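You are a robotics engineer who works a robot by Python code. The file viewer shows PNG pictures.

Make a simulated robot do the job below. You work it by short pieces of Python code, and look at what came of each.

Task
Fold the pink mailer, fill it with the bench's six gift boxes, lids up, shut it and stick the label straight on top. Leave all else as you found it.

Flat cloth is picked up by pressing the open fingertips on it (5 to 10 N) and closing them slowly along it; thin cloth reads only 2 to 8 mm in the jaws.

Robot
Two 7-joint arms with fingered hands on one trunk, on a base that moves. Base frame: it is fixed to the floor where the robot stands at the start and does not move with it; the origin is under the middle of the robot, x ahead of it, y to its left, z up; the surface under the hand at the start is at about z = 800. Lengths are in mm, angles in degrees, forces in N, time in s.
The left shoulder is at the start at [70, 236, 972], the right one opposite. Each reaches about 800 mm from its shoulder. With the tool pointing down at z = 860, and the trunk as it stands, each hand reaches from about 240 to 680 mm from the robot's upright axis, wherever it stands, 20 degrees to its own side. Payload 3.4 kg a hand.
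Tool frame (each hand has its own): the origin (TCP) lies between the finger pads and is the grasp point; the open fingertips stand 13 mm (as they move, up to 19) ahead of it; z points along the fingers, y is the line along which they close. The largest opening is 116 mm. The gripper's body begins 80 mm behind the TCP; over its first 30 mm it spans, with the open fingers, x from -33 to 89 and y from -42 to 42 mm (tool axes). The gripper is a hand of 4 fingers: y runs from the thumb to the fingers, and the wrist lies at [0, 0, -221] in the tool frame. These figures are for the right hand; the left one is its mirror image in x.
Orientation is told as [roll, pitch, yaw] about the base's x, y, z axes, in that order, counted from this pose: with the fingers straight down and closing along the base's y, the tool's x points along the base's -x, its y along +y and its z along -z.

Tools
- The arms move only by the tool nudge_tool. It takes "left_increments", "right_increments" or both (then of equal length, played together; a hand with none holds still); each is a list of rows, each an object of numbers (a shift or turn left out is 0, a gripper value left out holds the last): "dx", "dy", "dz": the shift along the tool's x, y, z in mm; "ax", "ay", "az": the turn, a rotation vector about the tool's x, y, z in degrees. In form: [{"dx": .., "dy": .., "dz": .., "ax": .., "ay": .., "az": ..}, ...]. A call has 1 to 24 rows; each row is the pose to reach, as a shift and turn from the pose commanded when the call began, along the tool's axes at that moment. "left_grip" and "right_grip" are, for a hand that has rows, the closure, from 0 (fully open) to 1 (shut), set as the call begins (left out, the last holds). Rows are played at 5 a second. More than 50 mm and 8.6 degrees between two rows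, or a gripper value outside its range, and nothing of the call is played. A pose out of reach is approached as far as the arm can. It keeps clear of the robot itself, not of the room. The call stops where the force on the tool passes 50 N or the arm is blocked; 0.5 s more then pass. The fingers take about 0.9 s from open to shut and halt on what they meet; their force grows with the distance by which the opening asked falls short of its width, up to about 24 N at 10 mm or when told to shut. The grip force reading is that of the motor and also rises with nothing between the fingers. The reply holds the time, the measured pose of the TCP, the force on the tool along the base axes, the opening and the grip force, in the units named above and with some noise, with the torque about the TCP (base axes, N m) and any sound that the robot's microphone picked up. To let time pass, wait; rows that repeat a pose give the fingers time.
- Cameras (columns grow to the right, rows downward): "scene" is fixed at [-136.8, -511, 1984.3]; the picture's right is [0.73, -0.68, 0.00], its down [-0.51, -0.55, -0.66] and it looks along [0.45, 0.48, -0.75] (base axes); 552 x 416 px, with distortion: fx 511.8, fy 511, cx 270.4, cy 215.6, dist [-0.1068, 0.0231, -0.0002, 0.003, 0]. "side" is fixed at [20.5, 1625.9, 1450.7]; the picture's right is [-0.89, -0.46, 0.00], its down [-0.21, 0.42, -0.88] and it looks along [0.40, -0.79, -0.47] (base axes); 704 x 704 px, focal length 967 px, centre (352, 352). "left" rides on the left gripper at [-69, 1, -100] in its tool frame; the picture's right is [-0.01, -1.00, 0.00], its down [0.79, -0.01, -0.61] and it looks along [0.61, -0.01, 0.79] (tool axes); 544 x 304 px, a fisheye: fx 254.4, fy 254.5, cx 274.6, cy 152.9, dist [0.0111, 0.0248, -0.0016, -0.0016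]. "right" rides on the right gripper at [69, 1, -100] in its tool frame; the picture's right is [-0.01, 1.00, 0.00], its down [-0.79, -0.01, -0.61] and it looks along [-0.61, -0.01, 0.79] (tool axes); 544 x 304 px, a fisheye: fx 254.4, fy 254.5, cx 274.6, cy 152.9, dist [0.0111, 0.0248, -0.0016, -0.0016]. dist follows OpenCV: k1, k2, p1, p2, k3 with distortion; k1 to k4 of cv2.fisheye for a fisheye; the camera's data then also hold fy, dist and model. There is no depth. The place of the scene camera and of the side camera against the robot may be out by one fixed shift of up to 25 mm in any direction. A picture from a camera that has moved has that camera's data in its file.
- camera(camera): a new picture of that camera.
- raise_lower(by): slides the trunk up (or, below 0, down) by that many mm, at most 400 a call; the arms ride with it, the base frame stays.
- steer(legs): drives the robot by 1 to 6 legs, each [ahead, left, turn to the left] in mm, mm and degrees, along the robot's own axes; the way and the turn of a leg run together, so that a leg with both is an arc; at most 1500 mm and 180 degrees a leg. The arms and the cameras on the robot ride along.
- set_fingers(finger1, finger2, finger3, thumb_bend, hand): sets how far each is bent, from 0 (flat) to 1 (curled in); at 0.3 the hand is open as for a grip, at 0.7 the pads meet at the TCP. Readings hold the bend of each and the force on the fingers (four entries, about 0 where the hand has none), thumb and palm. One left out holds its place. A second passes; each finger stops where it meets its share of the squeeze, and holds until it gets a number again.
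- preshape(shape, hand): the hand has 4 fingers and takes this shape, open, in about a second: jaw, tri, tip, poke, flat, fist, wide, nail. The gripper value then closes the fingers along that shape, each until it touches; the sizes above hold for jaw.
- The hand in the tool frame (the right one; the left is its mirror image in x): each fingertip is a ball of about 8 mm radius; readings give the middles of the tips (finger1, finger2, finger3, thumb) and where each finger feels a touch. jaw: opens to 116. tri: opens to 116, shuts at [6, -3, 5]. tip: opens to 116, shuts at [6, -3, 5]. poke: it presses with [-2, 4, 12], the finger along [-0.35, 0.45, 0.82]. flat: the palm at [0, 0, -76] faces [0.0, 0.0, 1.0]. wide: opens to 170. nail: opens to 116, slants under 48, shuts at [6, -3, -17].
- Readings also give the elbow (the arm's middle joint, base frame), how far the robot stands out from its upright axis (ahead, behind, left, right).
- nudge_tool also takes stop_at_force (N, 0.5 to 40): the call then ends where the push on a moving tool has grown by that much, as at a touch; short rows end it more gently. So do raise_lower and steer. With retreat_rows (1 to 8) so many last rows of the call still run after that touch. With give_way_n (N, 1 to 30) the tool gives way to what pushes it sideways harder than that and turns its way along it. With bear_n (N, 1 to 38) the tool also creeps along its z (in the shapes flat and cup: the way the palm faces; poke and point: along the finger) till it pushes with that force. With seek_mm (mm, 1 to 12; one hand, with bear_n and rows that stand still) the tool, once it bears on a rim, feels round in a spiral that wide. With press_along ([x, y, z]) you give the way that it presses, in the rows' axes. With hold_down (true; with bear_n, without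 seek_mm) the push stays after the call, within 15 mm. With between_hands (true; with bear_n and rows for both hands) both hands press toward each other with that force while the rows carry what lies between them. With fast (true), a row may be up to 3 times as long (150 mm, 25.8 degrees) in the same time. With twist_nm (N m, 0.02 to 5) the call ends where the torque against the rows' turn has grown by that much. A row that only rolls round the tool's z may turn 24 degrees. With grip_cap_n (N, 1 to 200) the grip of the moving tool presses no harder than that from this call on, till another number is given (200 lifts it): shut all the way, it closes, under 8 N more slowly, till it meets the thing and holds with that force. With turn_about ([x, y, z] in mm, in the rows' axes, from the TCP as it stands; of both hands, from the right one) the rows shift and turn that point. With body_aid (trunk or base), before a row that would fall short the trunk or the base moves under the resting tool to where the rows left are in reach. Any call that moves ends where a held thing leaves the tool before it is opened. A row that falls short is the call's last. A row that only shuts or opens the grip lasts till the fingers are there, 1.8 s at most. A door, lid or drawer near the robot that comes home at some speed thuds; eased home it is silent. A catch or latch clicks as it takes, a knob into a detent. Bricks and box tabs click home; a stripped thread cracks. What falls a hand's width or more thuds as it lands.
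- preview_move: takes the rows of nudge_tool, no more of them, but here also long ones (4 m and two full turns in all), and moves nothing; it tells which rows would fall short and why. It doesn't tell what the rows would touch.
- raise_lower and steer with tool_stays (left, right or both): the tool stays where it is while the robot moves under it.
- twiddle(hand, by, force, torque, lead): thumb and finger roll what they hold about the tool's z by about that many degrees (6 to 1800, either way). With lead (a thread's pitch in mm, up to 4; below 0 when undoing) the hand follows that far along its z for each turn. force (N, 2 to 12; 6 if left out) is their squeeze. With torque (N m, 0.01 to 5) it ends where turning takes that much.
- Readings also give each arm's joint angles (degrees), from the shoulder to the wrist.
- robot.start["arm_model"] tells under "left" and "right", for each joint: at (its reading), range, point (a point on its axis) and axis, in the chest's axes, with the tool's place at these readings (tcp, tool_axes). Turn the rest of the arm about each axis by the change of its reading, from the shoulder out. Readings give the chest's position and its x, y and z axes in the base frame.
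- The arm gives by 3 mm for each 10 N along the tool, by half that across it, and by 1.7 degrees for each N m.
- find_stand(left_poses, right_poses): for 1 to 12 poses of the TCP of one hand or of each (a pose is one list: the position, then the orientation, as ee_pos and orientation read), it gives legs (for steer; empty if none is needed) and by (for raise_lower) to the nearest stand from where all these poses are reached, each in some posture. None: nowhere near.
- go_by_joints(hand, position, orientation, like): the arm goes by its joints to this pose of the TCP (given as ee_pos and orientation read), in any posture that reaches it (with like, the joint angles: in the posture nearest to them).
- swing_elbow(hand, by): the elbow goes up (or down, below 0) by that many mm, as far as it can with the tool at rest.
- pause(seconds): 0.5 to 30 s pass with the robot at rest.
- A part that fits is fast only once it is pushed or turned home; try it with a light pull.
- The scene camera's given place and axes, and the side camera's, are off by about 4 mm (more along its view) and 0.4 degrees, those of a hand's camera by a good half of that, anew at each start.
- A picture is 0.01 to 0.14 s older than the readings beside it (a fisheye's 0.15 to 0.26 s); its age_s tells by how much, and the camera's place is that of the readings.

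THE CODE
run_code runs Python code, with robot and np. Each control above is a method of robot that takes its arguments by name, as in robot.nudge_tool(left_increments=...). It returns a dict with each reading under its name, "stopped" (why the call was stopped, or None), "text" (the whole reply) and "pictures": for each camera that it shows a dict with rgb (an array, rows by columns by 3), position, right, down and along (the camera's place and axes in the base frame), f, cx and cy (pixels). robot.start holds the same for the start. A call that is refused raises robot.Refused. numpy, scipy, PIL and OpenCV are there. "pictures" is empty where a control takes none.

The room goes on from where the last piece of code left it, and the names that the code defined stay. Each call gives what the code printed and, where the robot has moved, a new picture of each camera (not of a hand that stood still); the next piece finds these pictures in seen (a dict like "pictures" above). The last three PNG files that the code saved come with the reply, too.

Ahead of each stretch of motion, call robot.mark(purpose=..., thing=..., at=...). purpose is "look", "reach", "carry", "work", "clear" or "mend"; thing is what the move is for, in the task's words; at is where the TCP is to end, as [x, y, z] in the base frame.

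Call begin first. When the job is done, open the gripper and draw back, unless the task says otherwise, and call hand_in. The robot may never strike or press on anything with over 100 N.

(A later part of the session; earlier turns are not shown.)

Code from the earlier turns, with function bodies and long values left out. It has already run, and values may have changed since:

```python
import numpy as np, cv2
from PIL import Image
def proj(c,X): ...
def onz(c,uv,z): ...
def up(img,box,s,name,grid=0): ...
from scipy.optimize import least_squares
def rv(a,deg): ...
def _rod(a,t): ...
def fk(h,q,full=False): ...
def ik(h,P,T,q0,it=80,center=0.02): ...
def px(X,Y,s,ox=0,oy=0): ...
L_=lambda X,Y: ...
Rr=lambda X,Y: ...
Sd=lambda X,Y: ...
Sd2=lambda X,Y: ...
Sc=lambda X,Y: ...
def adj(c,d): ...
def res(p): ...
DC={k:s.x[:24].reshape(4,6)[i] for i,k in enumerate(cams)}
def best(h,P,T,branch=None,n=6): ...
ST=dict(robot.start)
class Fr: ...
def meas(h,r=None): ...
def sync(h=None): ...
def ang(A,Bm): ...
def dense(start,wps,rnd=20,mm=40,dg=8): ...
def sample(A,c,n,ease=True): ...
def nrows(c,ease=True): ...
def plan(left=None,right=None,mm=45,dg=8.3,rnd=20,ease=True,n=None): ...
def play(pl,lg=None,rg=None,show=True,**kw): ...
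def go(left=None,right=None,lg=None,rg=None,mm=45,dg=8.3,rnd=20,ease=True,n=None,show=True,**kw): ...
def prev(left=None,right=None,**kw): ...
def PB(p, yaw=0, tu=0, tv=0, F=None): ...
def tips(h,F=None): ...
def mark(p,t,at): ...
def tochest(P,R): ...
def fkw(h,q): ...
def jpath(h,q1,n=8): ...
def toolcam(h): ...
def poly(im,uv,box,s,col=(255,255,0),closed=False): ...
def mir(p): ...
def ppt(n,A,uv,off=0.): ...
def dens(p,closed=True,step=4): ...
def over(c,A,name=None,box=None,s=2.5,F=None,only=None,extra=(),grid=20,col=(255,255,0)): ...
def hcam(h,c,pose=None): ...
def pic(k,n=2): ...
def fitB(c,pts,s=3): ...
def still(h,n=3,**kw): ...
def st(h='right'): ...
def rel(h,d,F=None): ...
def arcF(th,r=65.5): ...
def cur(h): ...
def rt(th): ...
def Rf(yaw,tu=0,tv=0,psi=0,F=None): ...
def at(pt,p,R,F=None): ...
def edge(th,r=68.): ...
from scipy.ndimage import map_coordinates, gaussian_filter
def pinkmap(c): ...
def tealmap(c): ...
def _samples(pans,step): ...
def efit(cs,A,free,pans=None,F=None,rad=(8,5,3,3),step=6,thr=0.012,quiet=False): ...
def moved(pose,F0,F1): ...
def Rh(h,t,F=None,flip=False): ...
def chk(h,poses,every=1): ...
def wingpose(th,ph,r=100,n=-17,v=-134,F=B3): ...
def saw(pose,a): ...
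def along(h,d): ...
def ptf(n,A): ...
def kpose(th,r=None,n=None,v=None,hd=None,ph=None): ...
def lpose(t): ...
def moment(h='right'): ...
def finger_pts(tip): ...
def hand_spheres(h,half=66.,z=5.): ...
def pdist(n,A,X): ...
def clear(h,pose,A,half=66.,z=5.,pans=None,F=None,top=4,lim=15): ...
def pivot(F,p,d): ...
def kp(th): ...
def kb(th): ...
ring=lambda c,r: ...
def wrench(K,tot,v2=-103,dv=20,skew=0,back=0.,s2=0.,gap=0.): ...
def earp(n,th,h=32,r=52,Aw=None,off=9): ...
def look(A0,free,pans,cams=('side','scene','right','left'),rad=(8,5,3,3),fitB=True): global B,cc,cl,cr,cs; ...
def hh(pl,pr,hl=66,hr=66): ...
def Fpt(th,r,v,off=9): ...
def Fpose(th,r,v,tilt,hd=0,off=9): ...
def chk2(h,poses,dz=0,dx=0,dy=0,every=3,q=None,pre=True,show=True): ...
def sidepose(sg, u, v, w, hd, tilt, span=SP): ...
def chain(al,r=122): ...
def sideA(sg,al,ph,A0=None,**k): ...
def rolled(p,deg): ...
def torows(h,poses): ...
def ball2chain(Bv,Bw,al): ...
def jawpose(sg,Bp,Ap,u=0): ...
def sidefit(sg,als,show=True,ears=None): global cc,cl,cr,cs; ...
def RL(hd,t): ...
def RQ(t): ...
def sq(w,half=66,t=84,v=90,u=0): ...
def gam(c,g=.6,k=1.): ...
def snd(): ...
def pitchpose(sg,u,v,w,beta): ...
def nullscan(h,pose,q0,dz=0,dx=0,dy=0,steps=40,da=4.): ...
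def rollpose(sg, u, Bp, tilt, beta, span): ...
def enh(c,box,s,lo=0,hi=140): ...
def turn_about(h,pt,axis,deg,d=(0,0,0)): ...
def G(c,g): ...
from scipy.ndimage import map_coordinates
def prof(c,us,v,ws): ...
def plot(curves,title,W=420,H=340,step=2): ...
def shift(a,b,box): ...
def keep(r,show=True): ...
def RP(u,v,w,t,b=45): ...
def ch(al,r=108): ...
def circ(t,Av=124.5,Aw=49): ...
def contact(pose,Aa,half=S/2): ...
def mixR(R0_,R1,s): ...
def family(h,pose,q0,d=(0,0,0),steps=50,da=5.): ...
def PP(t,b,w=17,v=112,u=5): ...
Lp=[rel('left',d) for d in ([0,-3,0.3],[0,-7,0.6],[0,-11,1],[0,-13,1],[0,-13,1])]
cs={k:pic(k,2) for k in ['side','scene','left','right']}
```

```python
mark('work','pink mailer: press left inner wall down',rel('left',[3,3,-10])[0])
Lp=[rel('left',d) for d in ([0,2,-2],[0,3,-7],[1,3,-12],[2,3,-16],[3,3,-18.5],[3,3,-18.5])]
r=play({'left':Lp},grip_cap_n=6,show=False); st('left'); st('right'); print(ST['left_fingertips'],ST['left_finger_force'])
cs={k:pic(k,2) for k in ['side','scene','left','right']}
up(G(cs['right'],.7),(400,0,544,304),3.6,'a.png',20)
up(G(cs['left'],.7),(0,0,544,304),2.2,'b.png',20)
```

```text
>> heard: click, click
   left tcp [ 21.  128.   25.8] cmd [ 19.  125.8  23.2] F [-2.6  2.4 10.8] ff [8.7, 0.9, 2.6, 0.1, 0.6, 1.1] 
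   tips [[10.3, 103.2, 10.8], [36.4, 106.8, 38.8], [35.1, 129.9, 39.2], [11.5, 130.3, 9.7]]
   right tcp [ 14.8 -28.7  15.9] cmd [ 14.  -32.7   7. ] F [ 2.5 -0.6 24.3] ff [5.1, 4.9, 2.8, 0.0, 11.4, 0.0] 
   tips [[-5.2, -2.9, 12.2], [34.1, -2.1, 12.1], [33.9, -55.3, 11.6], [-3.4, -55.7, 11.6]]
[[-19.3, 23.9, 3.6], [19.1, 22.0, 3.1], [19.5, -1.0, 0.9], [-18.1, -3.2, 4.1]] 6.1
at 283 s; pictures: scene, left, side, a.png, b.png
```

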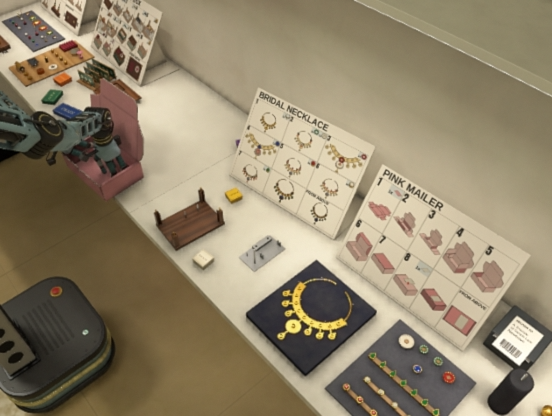

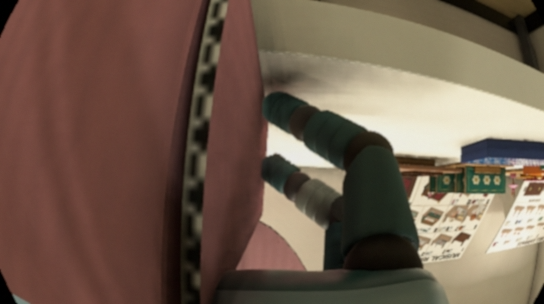

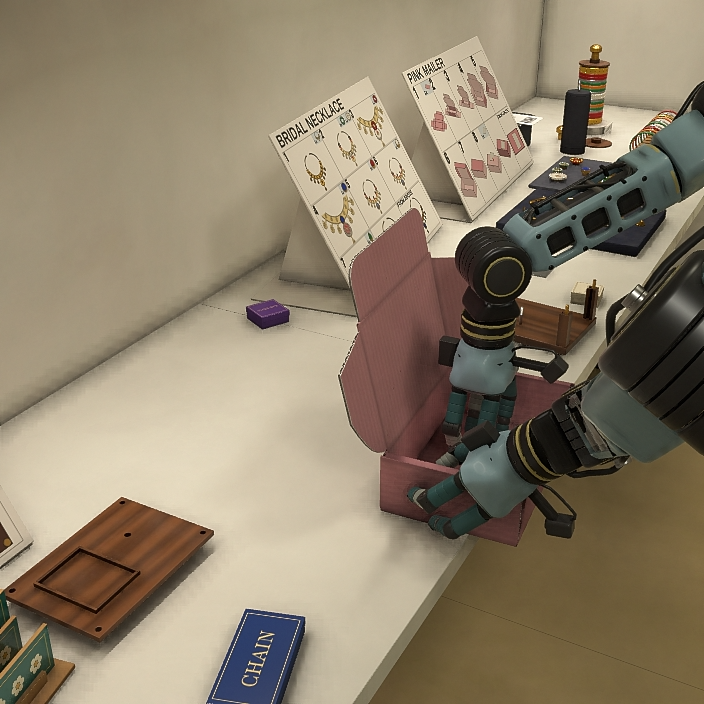

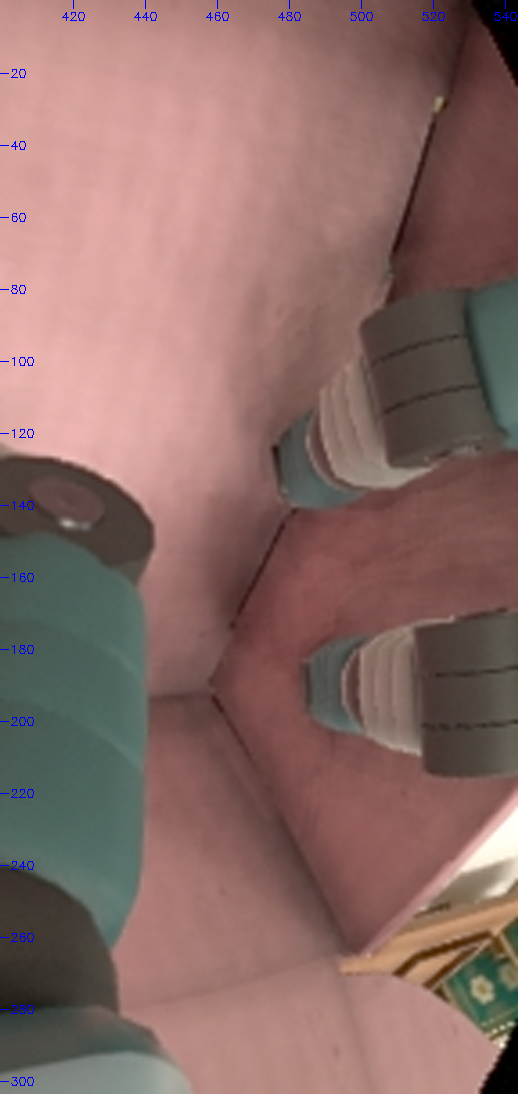

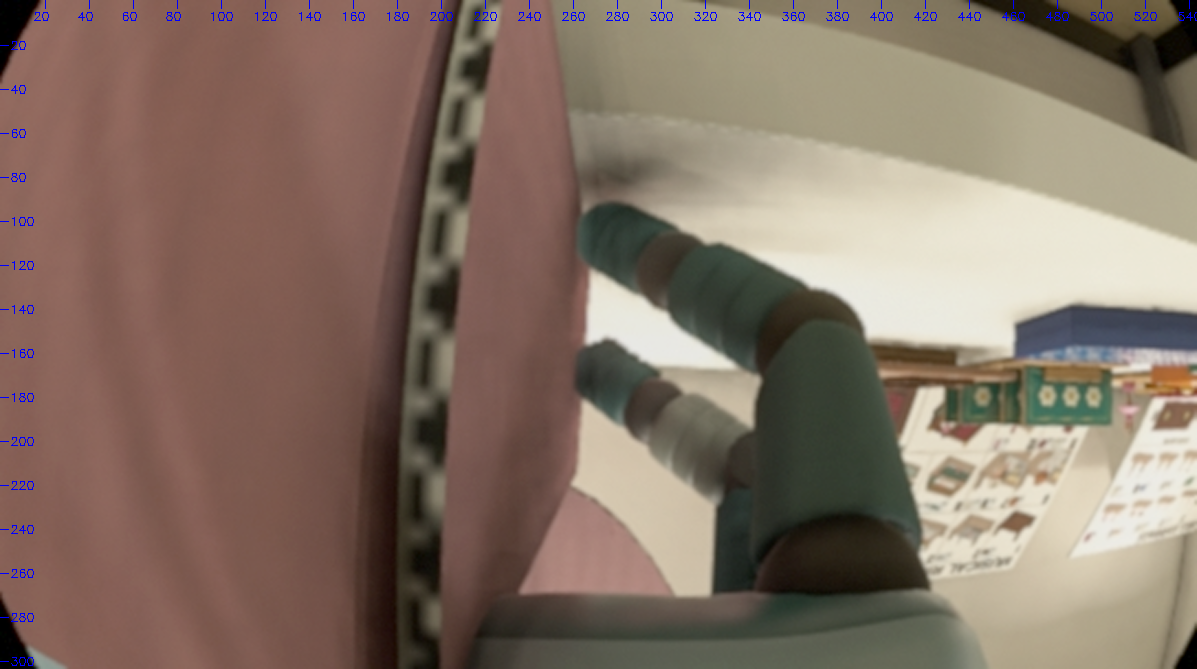

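```python
print('heard' in ST, ST.get('heard'))
cs={k:pic(k,8) for k in ['right']}
c=cs['right']
up(G(c,.6),(80,0,180,130),8,'a.png',10)
up(G(c,.6),(470,0,544,130),8,'b.png',10)
up(G(c,.7),(0,0,544,304),2.2,'c.png',20)
```

```text
True click, click
at 283 s; pictures: a.png, b.png, c.png
```

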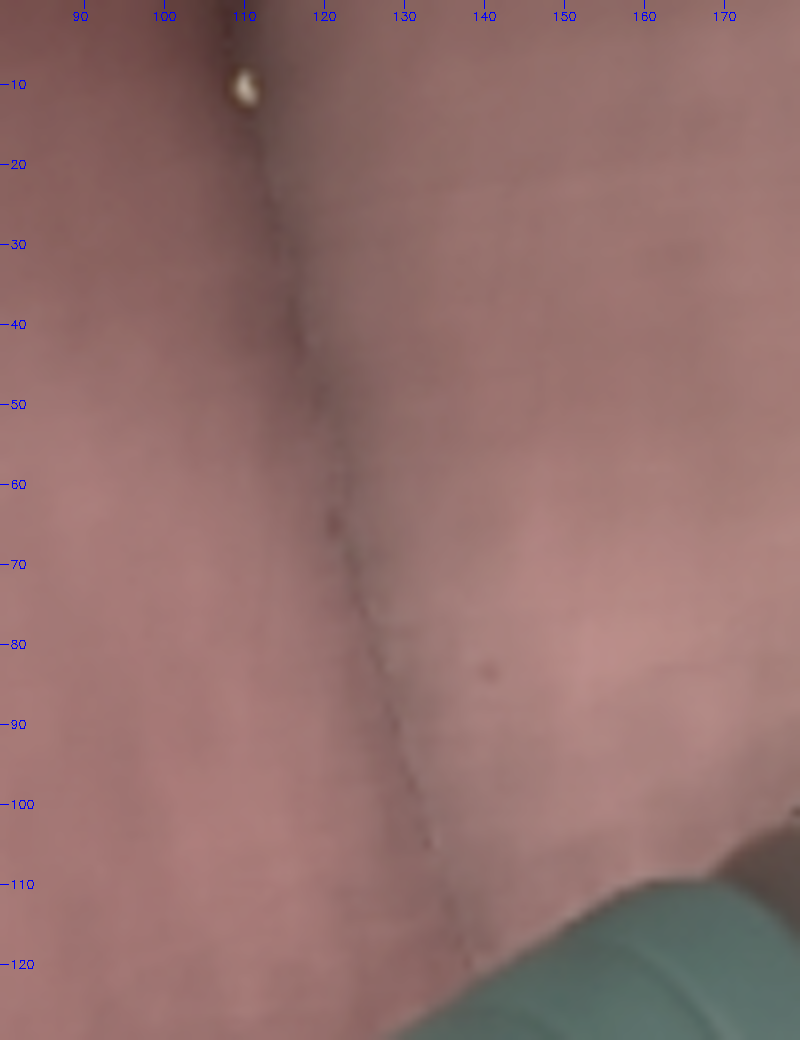

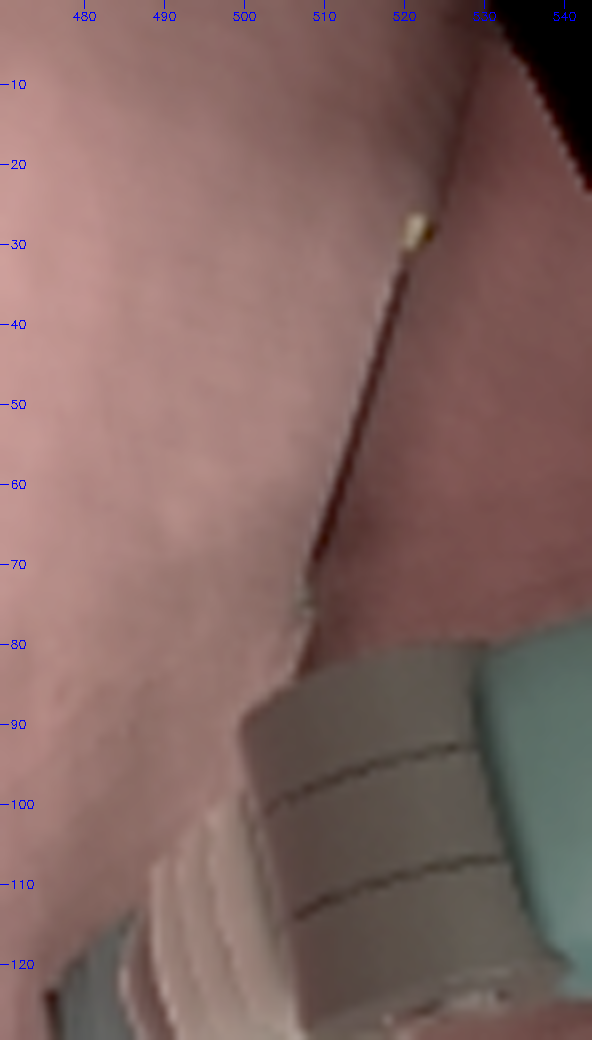

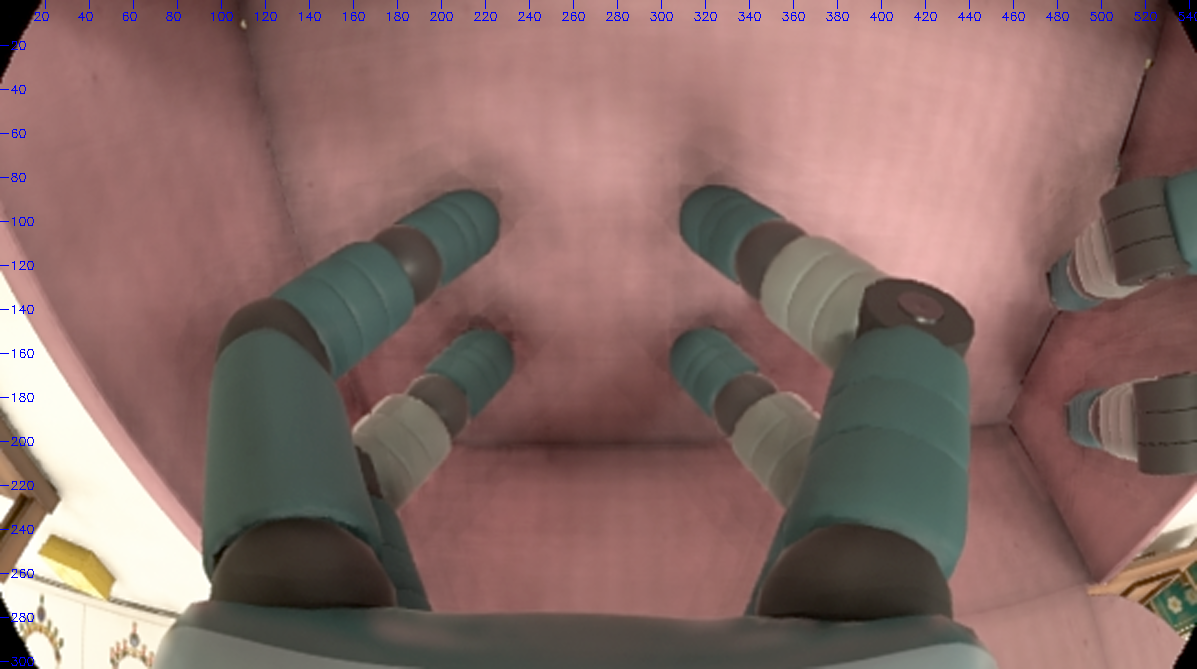

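```python
mark('work','pink mailer: press left inner wall home',PP(2,47,w=16,v=117)[0])
Lp=[PP(2.5,46.5,w=17,v=122,u=7),PP(2,47,w=21,v=117,u=7),PP(2,47,w=20,v=116,u=7)]
r=play({'left':Lp},lg=0.72,show=False); st('left')
Lp=[PP(2,47,w=w,v=116,u=u) for w,u in ((18,7),(14,7.5),(10,8.5),(7,9),(7,9))]
r=play({'left':Lp},lg=1.0,grip_cap_n=5,show=False); st('left'); st('right'); print(ST['left_fingertips'],ST['left_torque'])
c=pic('right',6); up(G(c,.6),(470,0,544,130),8,'b.png',10)
```

```text
left tcp [ 20.  116.6  35.2] cmd [ 17.8 116.6  35.9] F [-0.1  0.   0. ] ff [0.0, 0.1, 0.1, 0.0, 0.1, 0.1] 
   tips [[10.8, 88.8, 18.6], [36.6, 90.5, 46.2], [36.1, 143.3, 44.1], [11.6, 141.3, 18.3]]
   left tcp [ 19.6 115.6  27.8] cmd [ 19.8 116.6  22.9] F [-2.2  1.1 21.4] ff [2.2, 0.7, 1.4, 0.0, 1.2, 19.6] 
   tips [[9.7, 106.4, 10.6], [36.8, 105.1, 37.9], [36.7, 128.3, 37.5], [9.6, 128.6, 11.4]]
   right tcp [ 14.7 -28.9  16. ] cmd [ 14.  -32.7   7. ] F [ 4.3  0.1 24.1] ff [4.9, 4.7, 2.5, 0.0, 11.5, 0.0] 
   tips [[-4.5, -1.8, 11.6], [34.0, -2.3, 12.3], [33.8, -55.5, 11.7], [-3.5, -55.9, 11.6]]
[[-19.4, 8.5, 5.3], [19.0, 10.8, 5.5], [19.2, -12.4, 4.9], [-18.4, -13.6, 3.9]] [-0.12, 1.38, -0.06]
at 286 s; pictures: scene, left, side, b.png
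```

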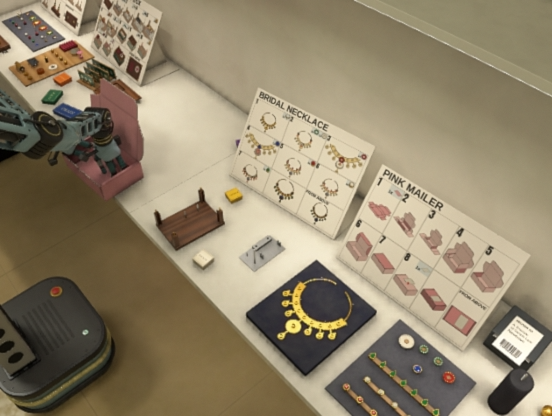

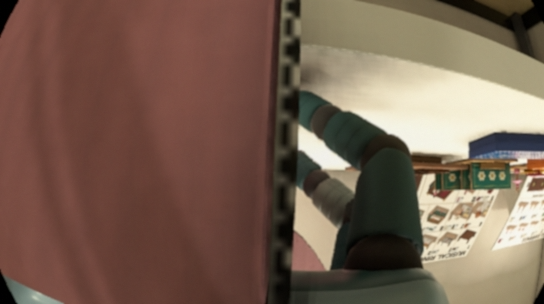

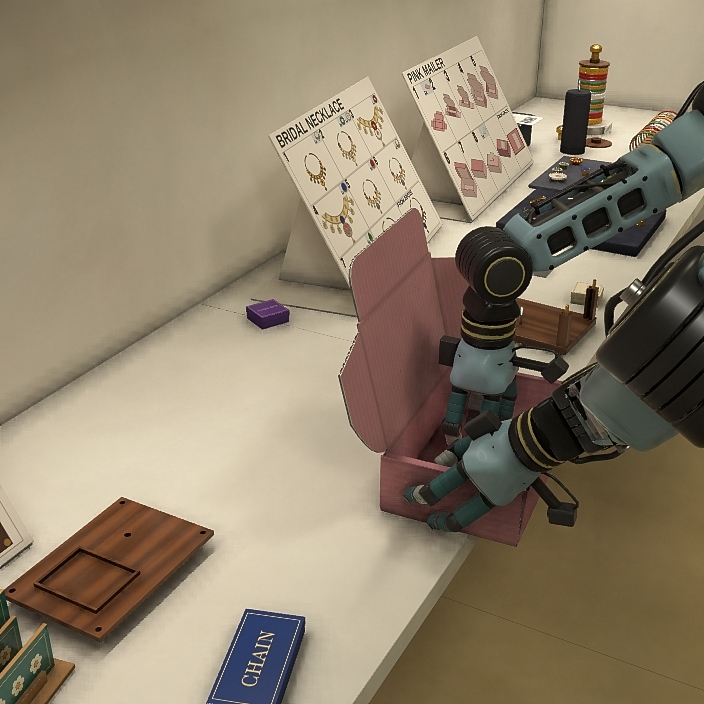

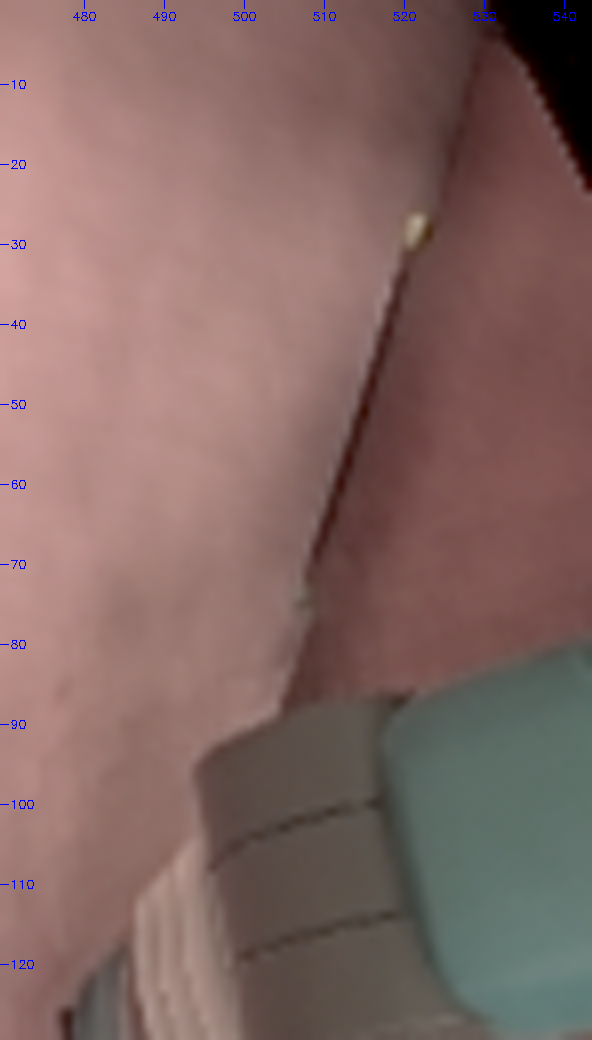

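```python
cs={k:pic(k,10) for k in ['side','scene']}
SC=cs['scene']; SD=cs['side']
up(SC['rgb'],(25,62,95,132),14,'a.png',5)
up(SC['rgb'],(180,125,260,280),7,'b.png',5)
im=np.vstack([up(SD['rgb'],(190,600,320,704),7,None,10),up(SD['rgb'],(235,290,300,337),14,None,5)])
Image.fromarray(im).save('c.png')
```

```text
at 286 s; pictures: a.png, b.png, c.png
```

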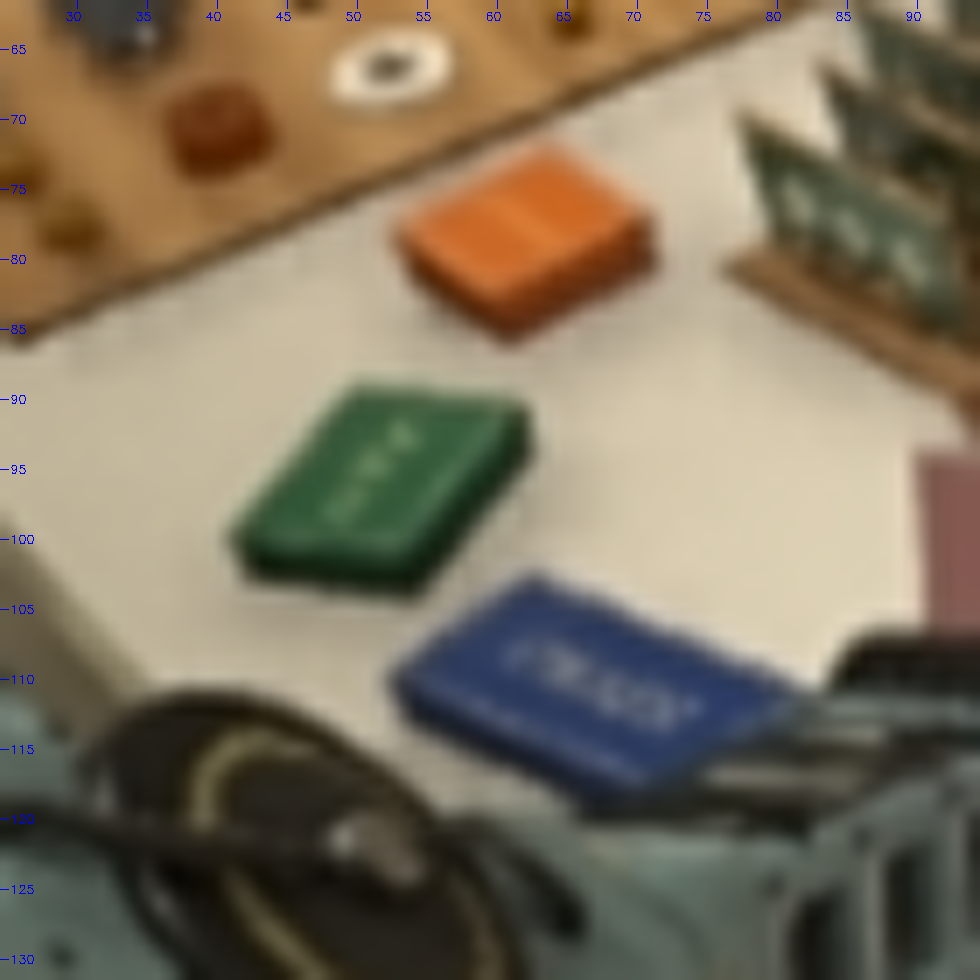

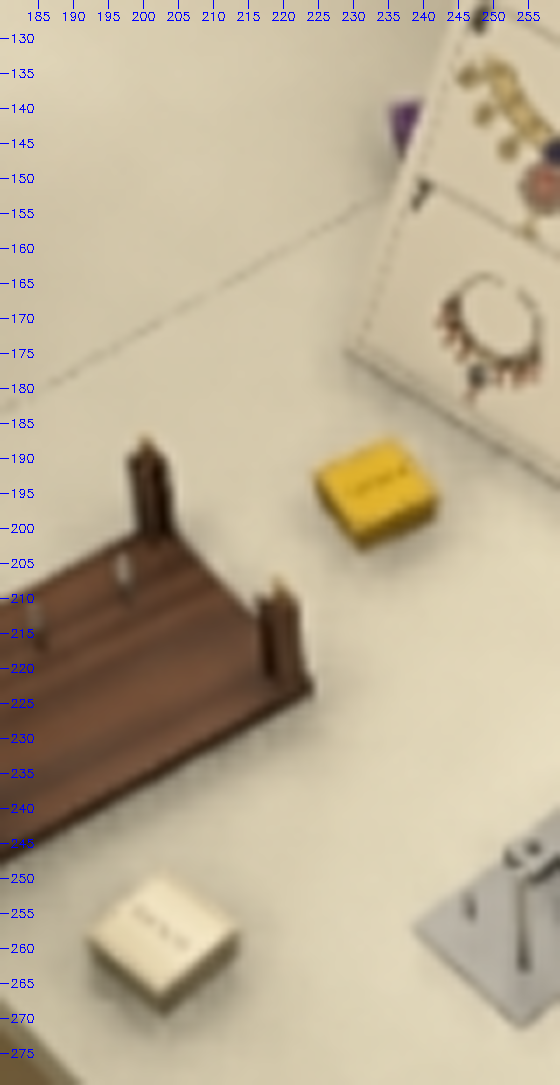

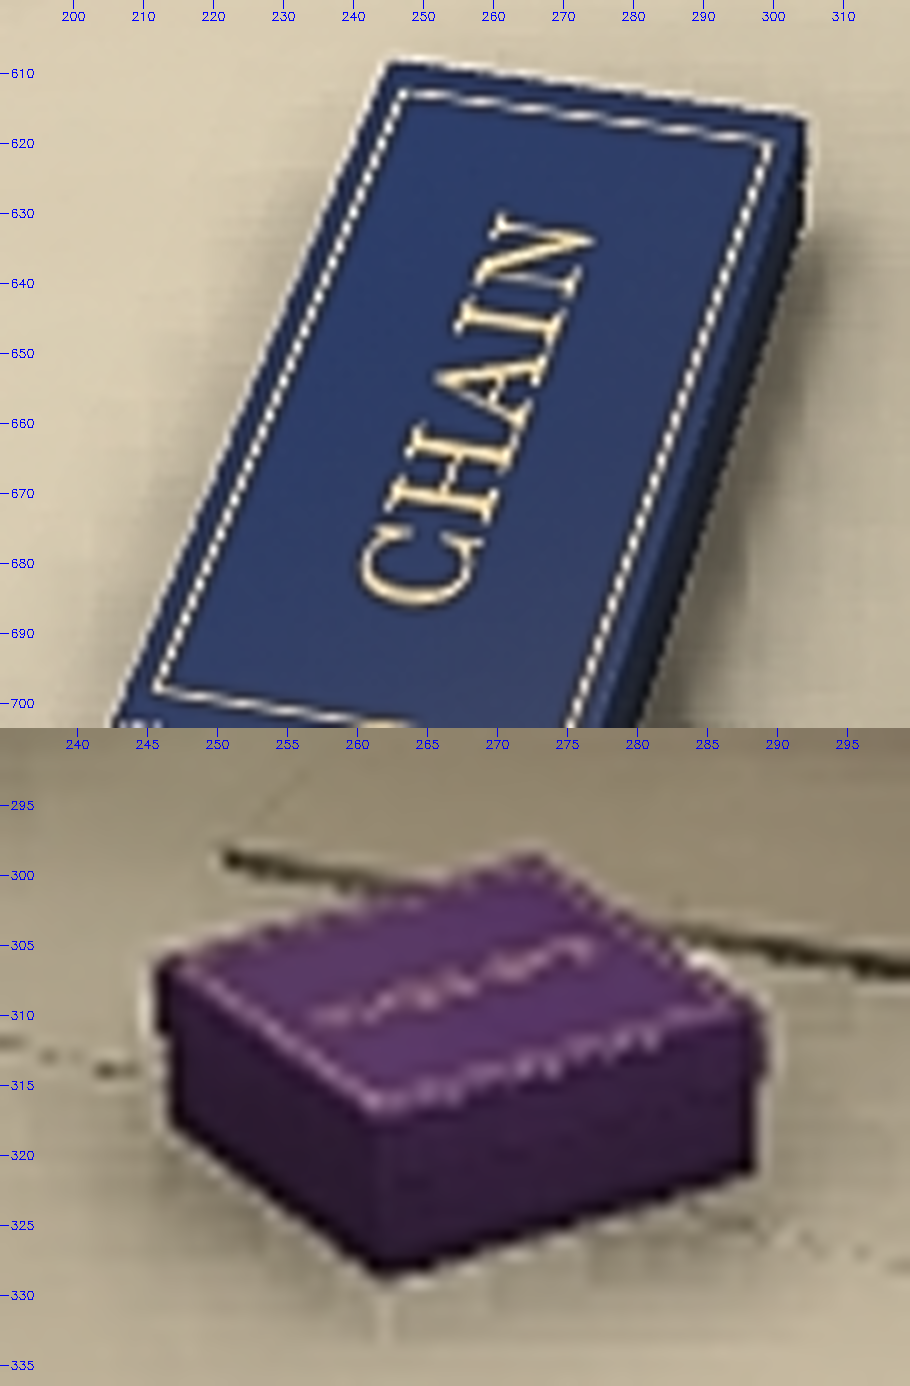

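```python
def corners(g):
    x,y,yaw,L,W,H=g[:6]; z0=g[6] if len(g)>6 else 800.
    c,s=np.cos(np.radians(yaw)),np.sin(np.radians(yaw)); q=np.array([(-1,-1),(1,-1),(1,1),(-1,1)])*[L/2,W/2]
    p=q@np.array([[c,s],[-s,c]])+[x,y]
    return np.vstack([np.c_[p,np.full(4,z0+H)],np.c_[p,np.full(4,z0)]])
EDG=[(0,1),(1,2),(2,3),(3,0),(4,5),(5,6),(6,7),(7,4),(0,4),(1,5),(2,6),(3,7)]
FAC=[(0,1,2,3),(7,6,5,4),(4,5,1,0),(5,6,2,1),(6,7,3,2),(7,4,0,3)]
def vis_edges(g,c):
    C=corners(g); m=C.mean(0); fv=[]
    for f in FAC:
        fc=C[list(f)].mean(0); fv.append((fc-m)@(c['position']-fc)>0)
    out=[]
    for e in EDG:
        k=sum(fv[i] for i,f in enumerate(FAC) if e[0] in f and e[1] in f)
        if k: out.append((e,k))
    return out
def gfit(cams,g,free=(0,1,2,3,4,5),rad=(3,2,1.5),masks=None,inner=True,prior=.03,quiet=False):
    g=np.array(g,float); free=list(free); g00=g.copy()
    for R_ in rad:
        obs=[]
        for ci,c in enumerate(cams):
            im=gaussian_filter(c['rgb'].astype(np.float32),(.5,.5,0)); H,W=im.shape[:2]; C=corners(g)
            for e,k in vis_edges(g,c):
                if k==2 and not(inner and e[0]<4 and e[1]<4): continue
                s=np.linspace(.12,.88,12 if e[1]-e[0]!=4 else 4); X=C[e[0]]+np.outer(s,C[e[1]]-C[e[0]]); uv=proj(c,X); t=proj(c,X+(C[e[1]]-C[e[0]])*.01)-uv; t/=np.linalg.norm(t,axis=1,keepdims=True); nn=np.c_[-t[:,1],t[:,0]]
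                ss=np.arange(-R_,R_+.01,.125); q=uv[:,None]+nn[:,None]*ss[None,:,None]
                v=np.stack([map_coordinates(im[...,j],[q[...,1],q[...,0]],order=1,mode='nearest') for j in range(3)],-1)
                gr=gaussian_filter(np.linalg.norm(np.gradient(v,.125,axis=1),axis=2),(0,3)); j=gr.argmax(1)
                ok=(j>0)&(j<len(ss)-1)&(gr.max(1)>6)&(uv[:,0]>2)&(uv[:,0]<W-2)&(uv[:,1]>2)&(uv[:,1]<H-2)
                if masks and masks[ci] is not None: ok&=map_coordinates(masks[ci].astype(np.float32),[q[...,1],q[...,0]],order=1,mode='nearest').max(1)<.3
                if ok.any(): obs.append((c,e,s[ok],(uv+nn*ss[j][:,None])[ok],nn[ok],1. if k==1 else .5))
        def res(p):
            gg=g.copy(); gg[free]=p; C=corners(gg)
            return np.concatenate([w*((proj(c,C[e[0]]+np.outer(s,C[e[1]]-C[e[0]]))-q)*nn).sum(1) for c,e,s,q,nn,w in obs]+[(p-g00[free])*prior])
        so=least_squares(res,g[free],loss='cauchy',f_scale=.5); g[free]=so.x
    if not quiet: print('gfit',g.round(1),'n',len(so.fun),'med',np.median(np.abs(so.fun)).round(2))
    return g
def gdraw(c,gs,box,s,name=None,gm=1.):
    box=np.array(box); im=up(G(c,gm),box,s,None,10 if s>5 else 20); o=im.copy()
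    for g in gs:
        C=corners(g)
        for e,k in vis_edges(g,c): poly(o,proj(c,np.linspace(C[e[0]],C[e[1]],10)),box,s,(255,255,0))
    im=cv2.addWeighted(im,.4,o,.6,0)
    if name: Image.fromarray(im).save(name)
    return im
def fromtop(c,pts,H):
    X=onz(c,np.array(pts,float),800+H); d1=(X[1]-X[0]+X[2]-X[3])/2; d2=(X[3]-X[0]+X[2]-X[1])/2
    m=X.mean(0); a1=np.degrees(np.arctan2(d1[1],d1[0])); a2=np.degrees(np.arctan2(d2[1],d2[0]))
    a2=a1+((a2-a1+45)%90-45)
    return [m[0],m[1],(a1+a2)/2,np.linalg.norm(d1),np.linalg.norm(d2),H]
GB={}
GB['blue']=fromtop(SC,[(52.5,110),(69.5,118.5),(82,111),(63,102.3)],20)
GB['green']=fromtop(SC,[(53.5,101.5),(62.3,90),(50,88.7),(41,100)],20)
GB['orange']=fromtop(SC,[(60.5,83),(71.3,77),(63.5,72),(52.5,78.3)],22)
GB['yellow']=fromtop(SC,[(231,199.5),(242.3,195),(235.5,187.3),(224.3,192)],20)
GB['cream']=fromtop(SC,[(202.5,266),(213.7,257.5),(203,249),(192,257.5)],20)
GB['purple']=fromtop(SD,[(262,317.5),(289.3,310),(273,298.3),(245.5,306)],20)
for k in GB:
    print(k,np.round(GB[k],1)); GB[k]=gfit({'blue':[SC,SD],'purple':[SD]}.get(k,[SC]),GB[k],rad=(3,2,1.5) if k in('blue','purple') else (1.5,1.2,1.2))
gdraw(SC,GB.values(),(25,62,95,132),14,'a.png'); gdraw(SC,GB.values(),(180,125,260,280),7,'b.png')
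Image.fromarray(np.vstack([gdraw(SD,GB.values(),(190,600,320,704),7),gdraw(SD,GB.values(),(235,290,300,337),14)])).save('c.png')
```

```text
blue [ 366.9 1122.   -77.   101.6   55.8   20. ]
gfit [ 366.4 1123.1  -77.2  102.    55.4   20.6] n 93 med 0.17
green [ 370.8 1256.    35.8   75.8   55.    20. ]
gfit [ 371.6 1262.9   35.5   73.7   54.9   15.7] n 83 med 0.07
orange [ 456.7 1334.9    7.9   54.2   56.9   22. ]
gfit [ 458.  1342.6    4.8   55.4   53.6   17.9] n 81 med 0.09
yellow [545.7 362.4 -10.7  39.5  39.8  20. ]
gfit [547.3 365.  -11.4  41.4  41.9  16.7] n 81 med 0.08
cream [322.  232.2   3.7  41.4  43.8  20. ]
gfit [320.7 233.2   6.   41.2  43.4  18.2] n 82 med 0.07
purple [ 727.6  523.3 -118.4   47.1   48.9   20. ]
gfit [ 728.8  522.  -118.4   47.1   47.6   19.2] n 83 med 0.09
at 286 s; pictures: a.png, b.png, c.png
```

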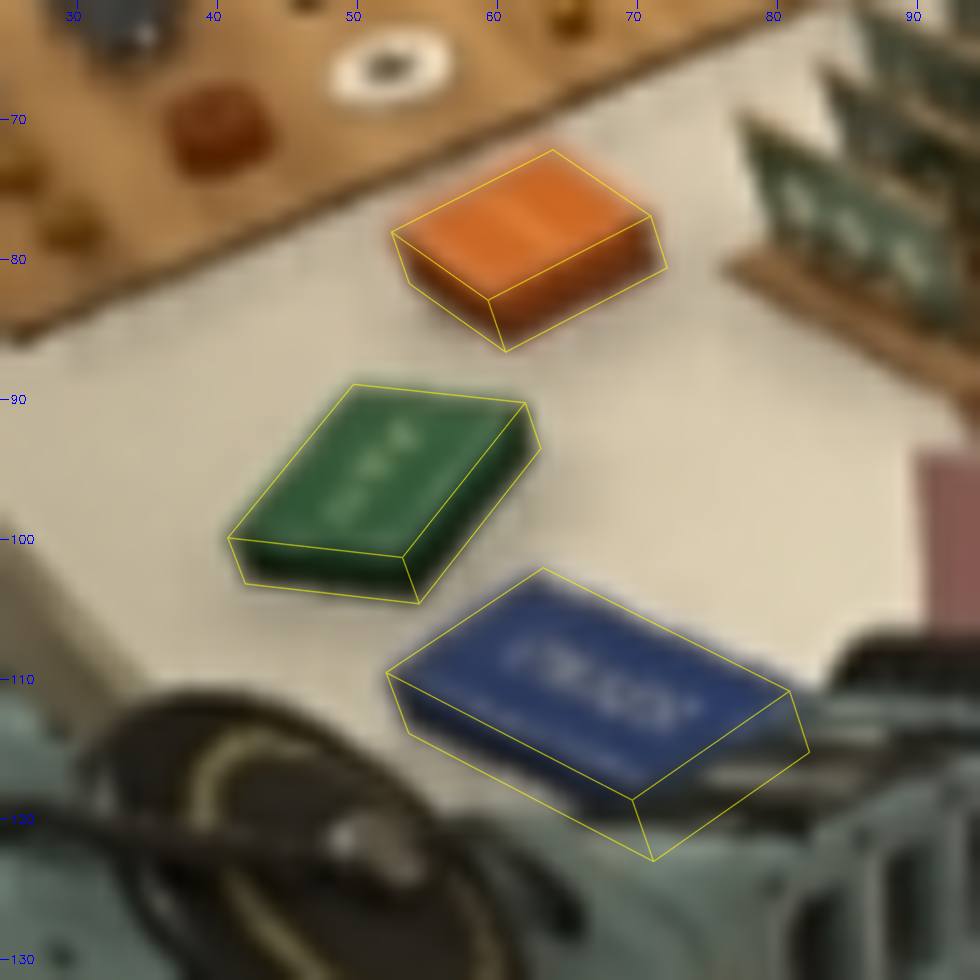

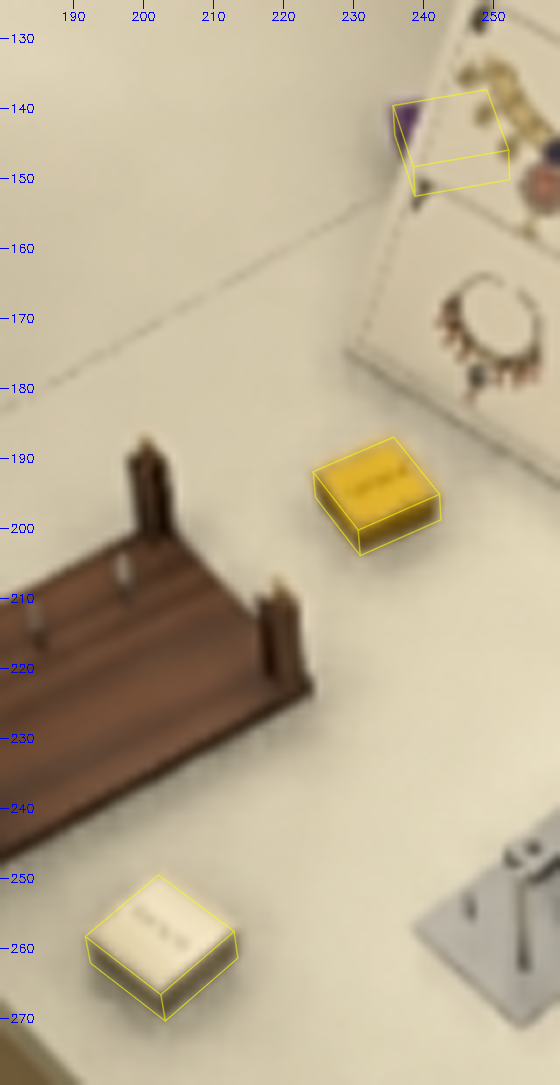

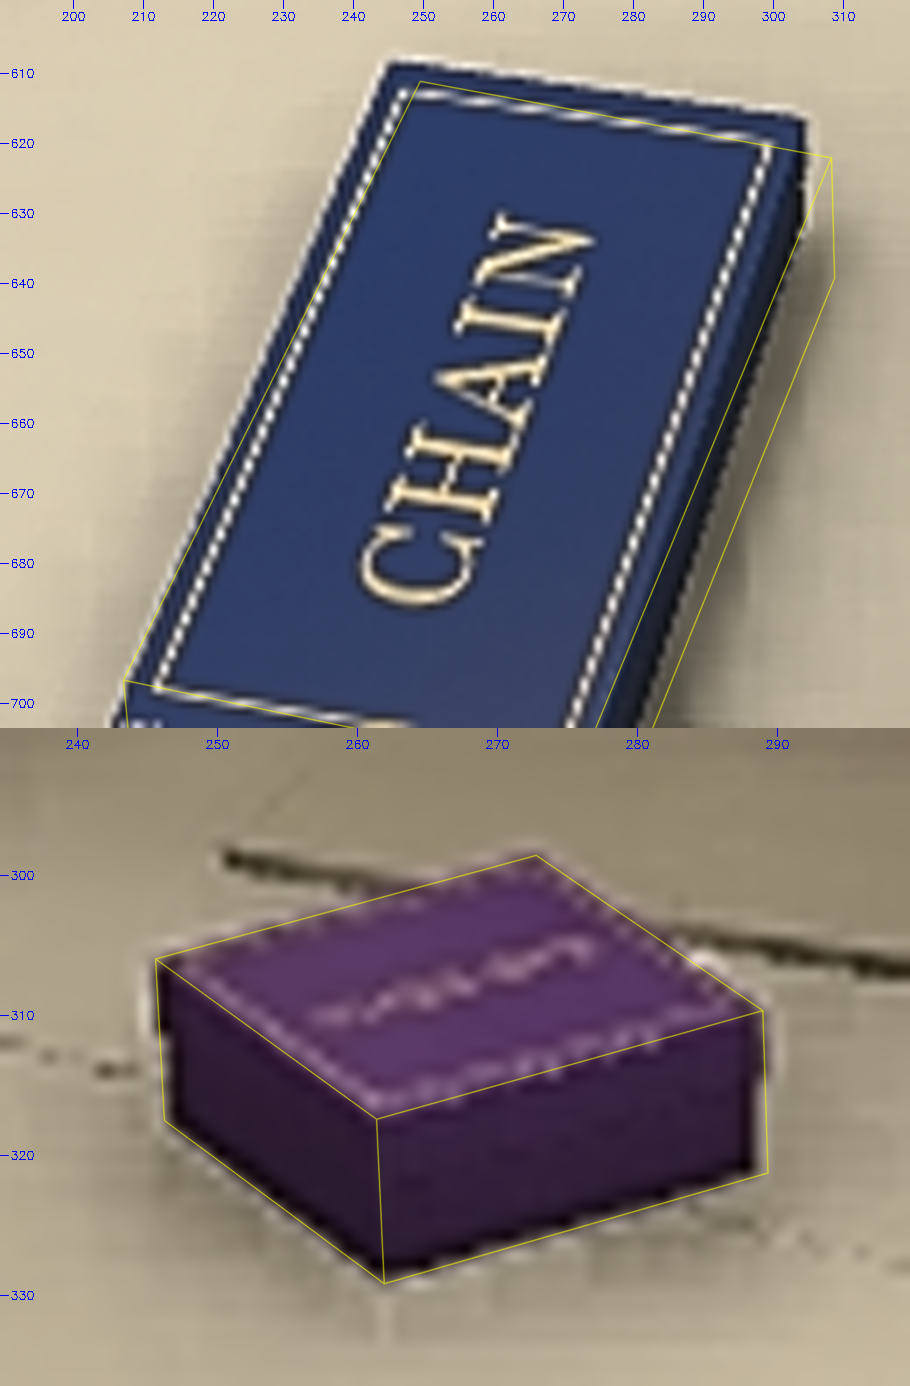

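```python
g=fromtop(SD,[(245,608),(304.5,616.3),(275.5,712),(206,702)],17); print(np.round(g,1))
GB['blue']=gfit([SD],[g[0],g[1],g[2]+90,108,55,17],rad=(3,2,1.5),inner=False)
SC0=adj(dict(robot.start['pictures']['scene']),DC['scene'])
print(gfit([SC0],GB['blue'],rad=(2,1.5,1.2)))
im=gdraw(SD,GB.values(),(230,60,480,340),4,'a.png')
gdraw(SC,GB.values(),(215,75,385,245),6,'b.png')
gdraw(SC0,GB.values(),(25,62,95,132),14,'c.png')
```

```text
[ 370.  1120.  -163.2   56.9  110.5   17. ]
gfit [ 370.4 1120.2  -73.9  109.6   55.5   17.6] n 45 med 0.12
gfit [ 368.1 1125.2  -75.3  111.6   54.3   15.9] n 84 med 0.07
[ 368.10026332 1125.17863185  -75.28614311  111.62226843   54.33815473
   15.91655438]
at 286 s; pictures: a.png, b.png, c.png
```

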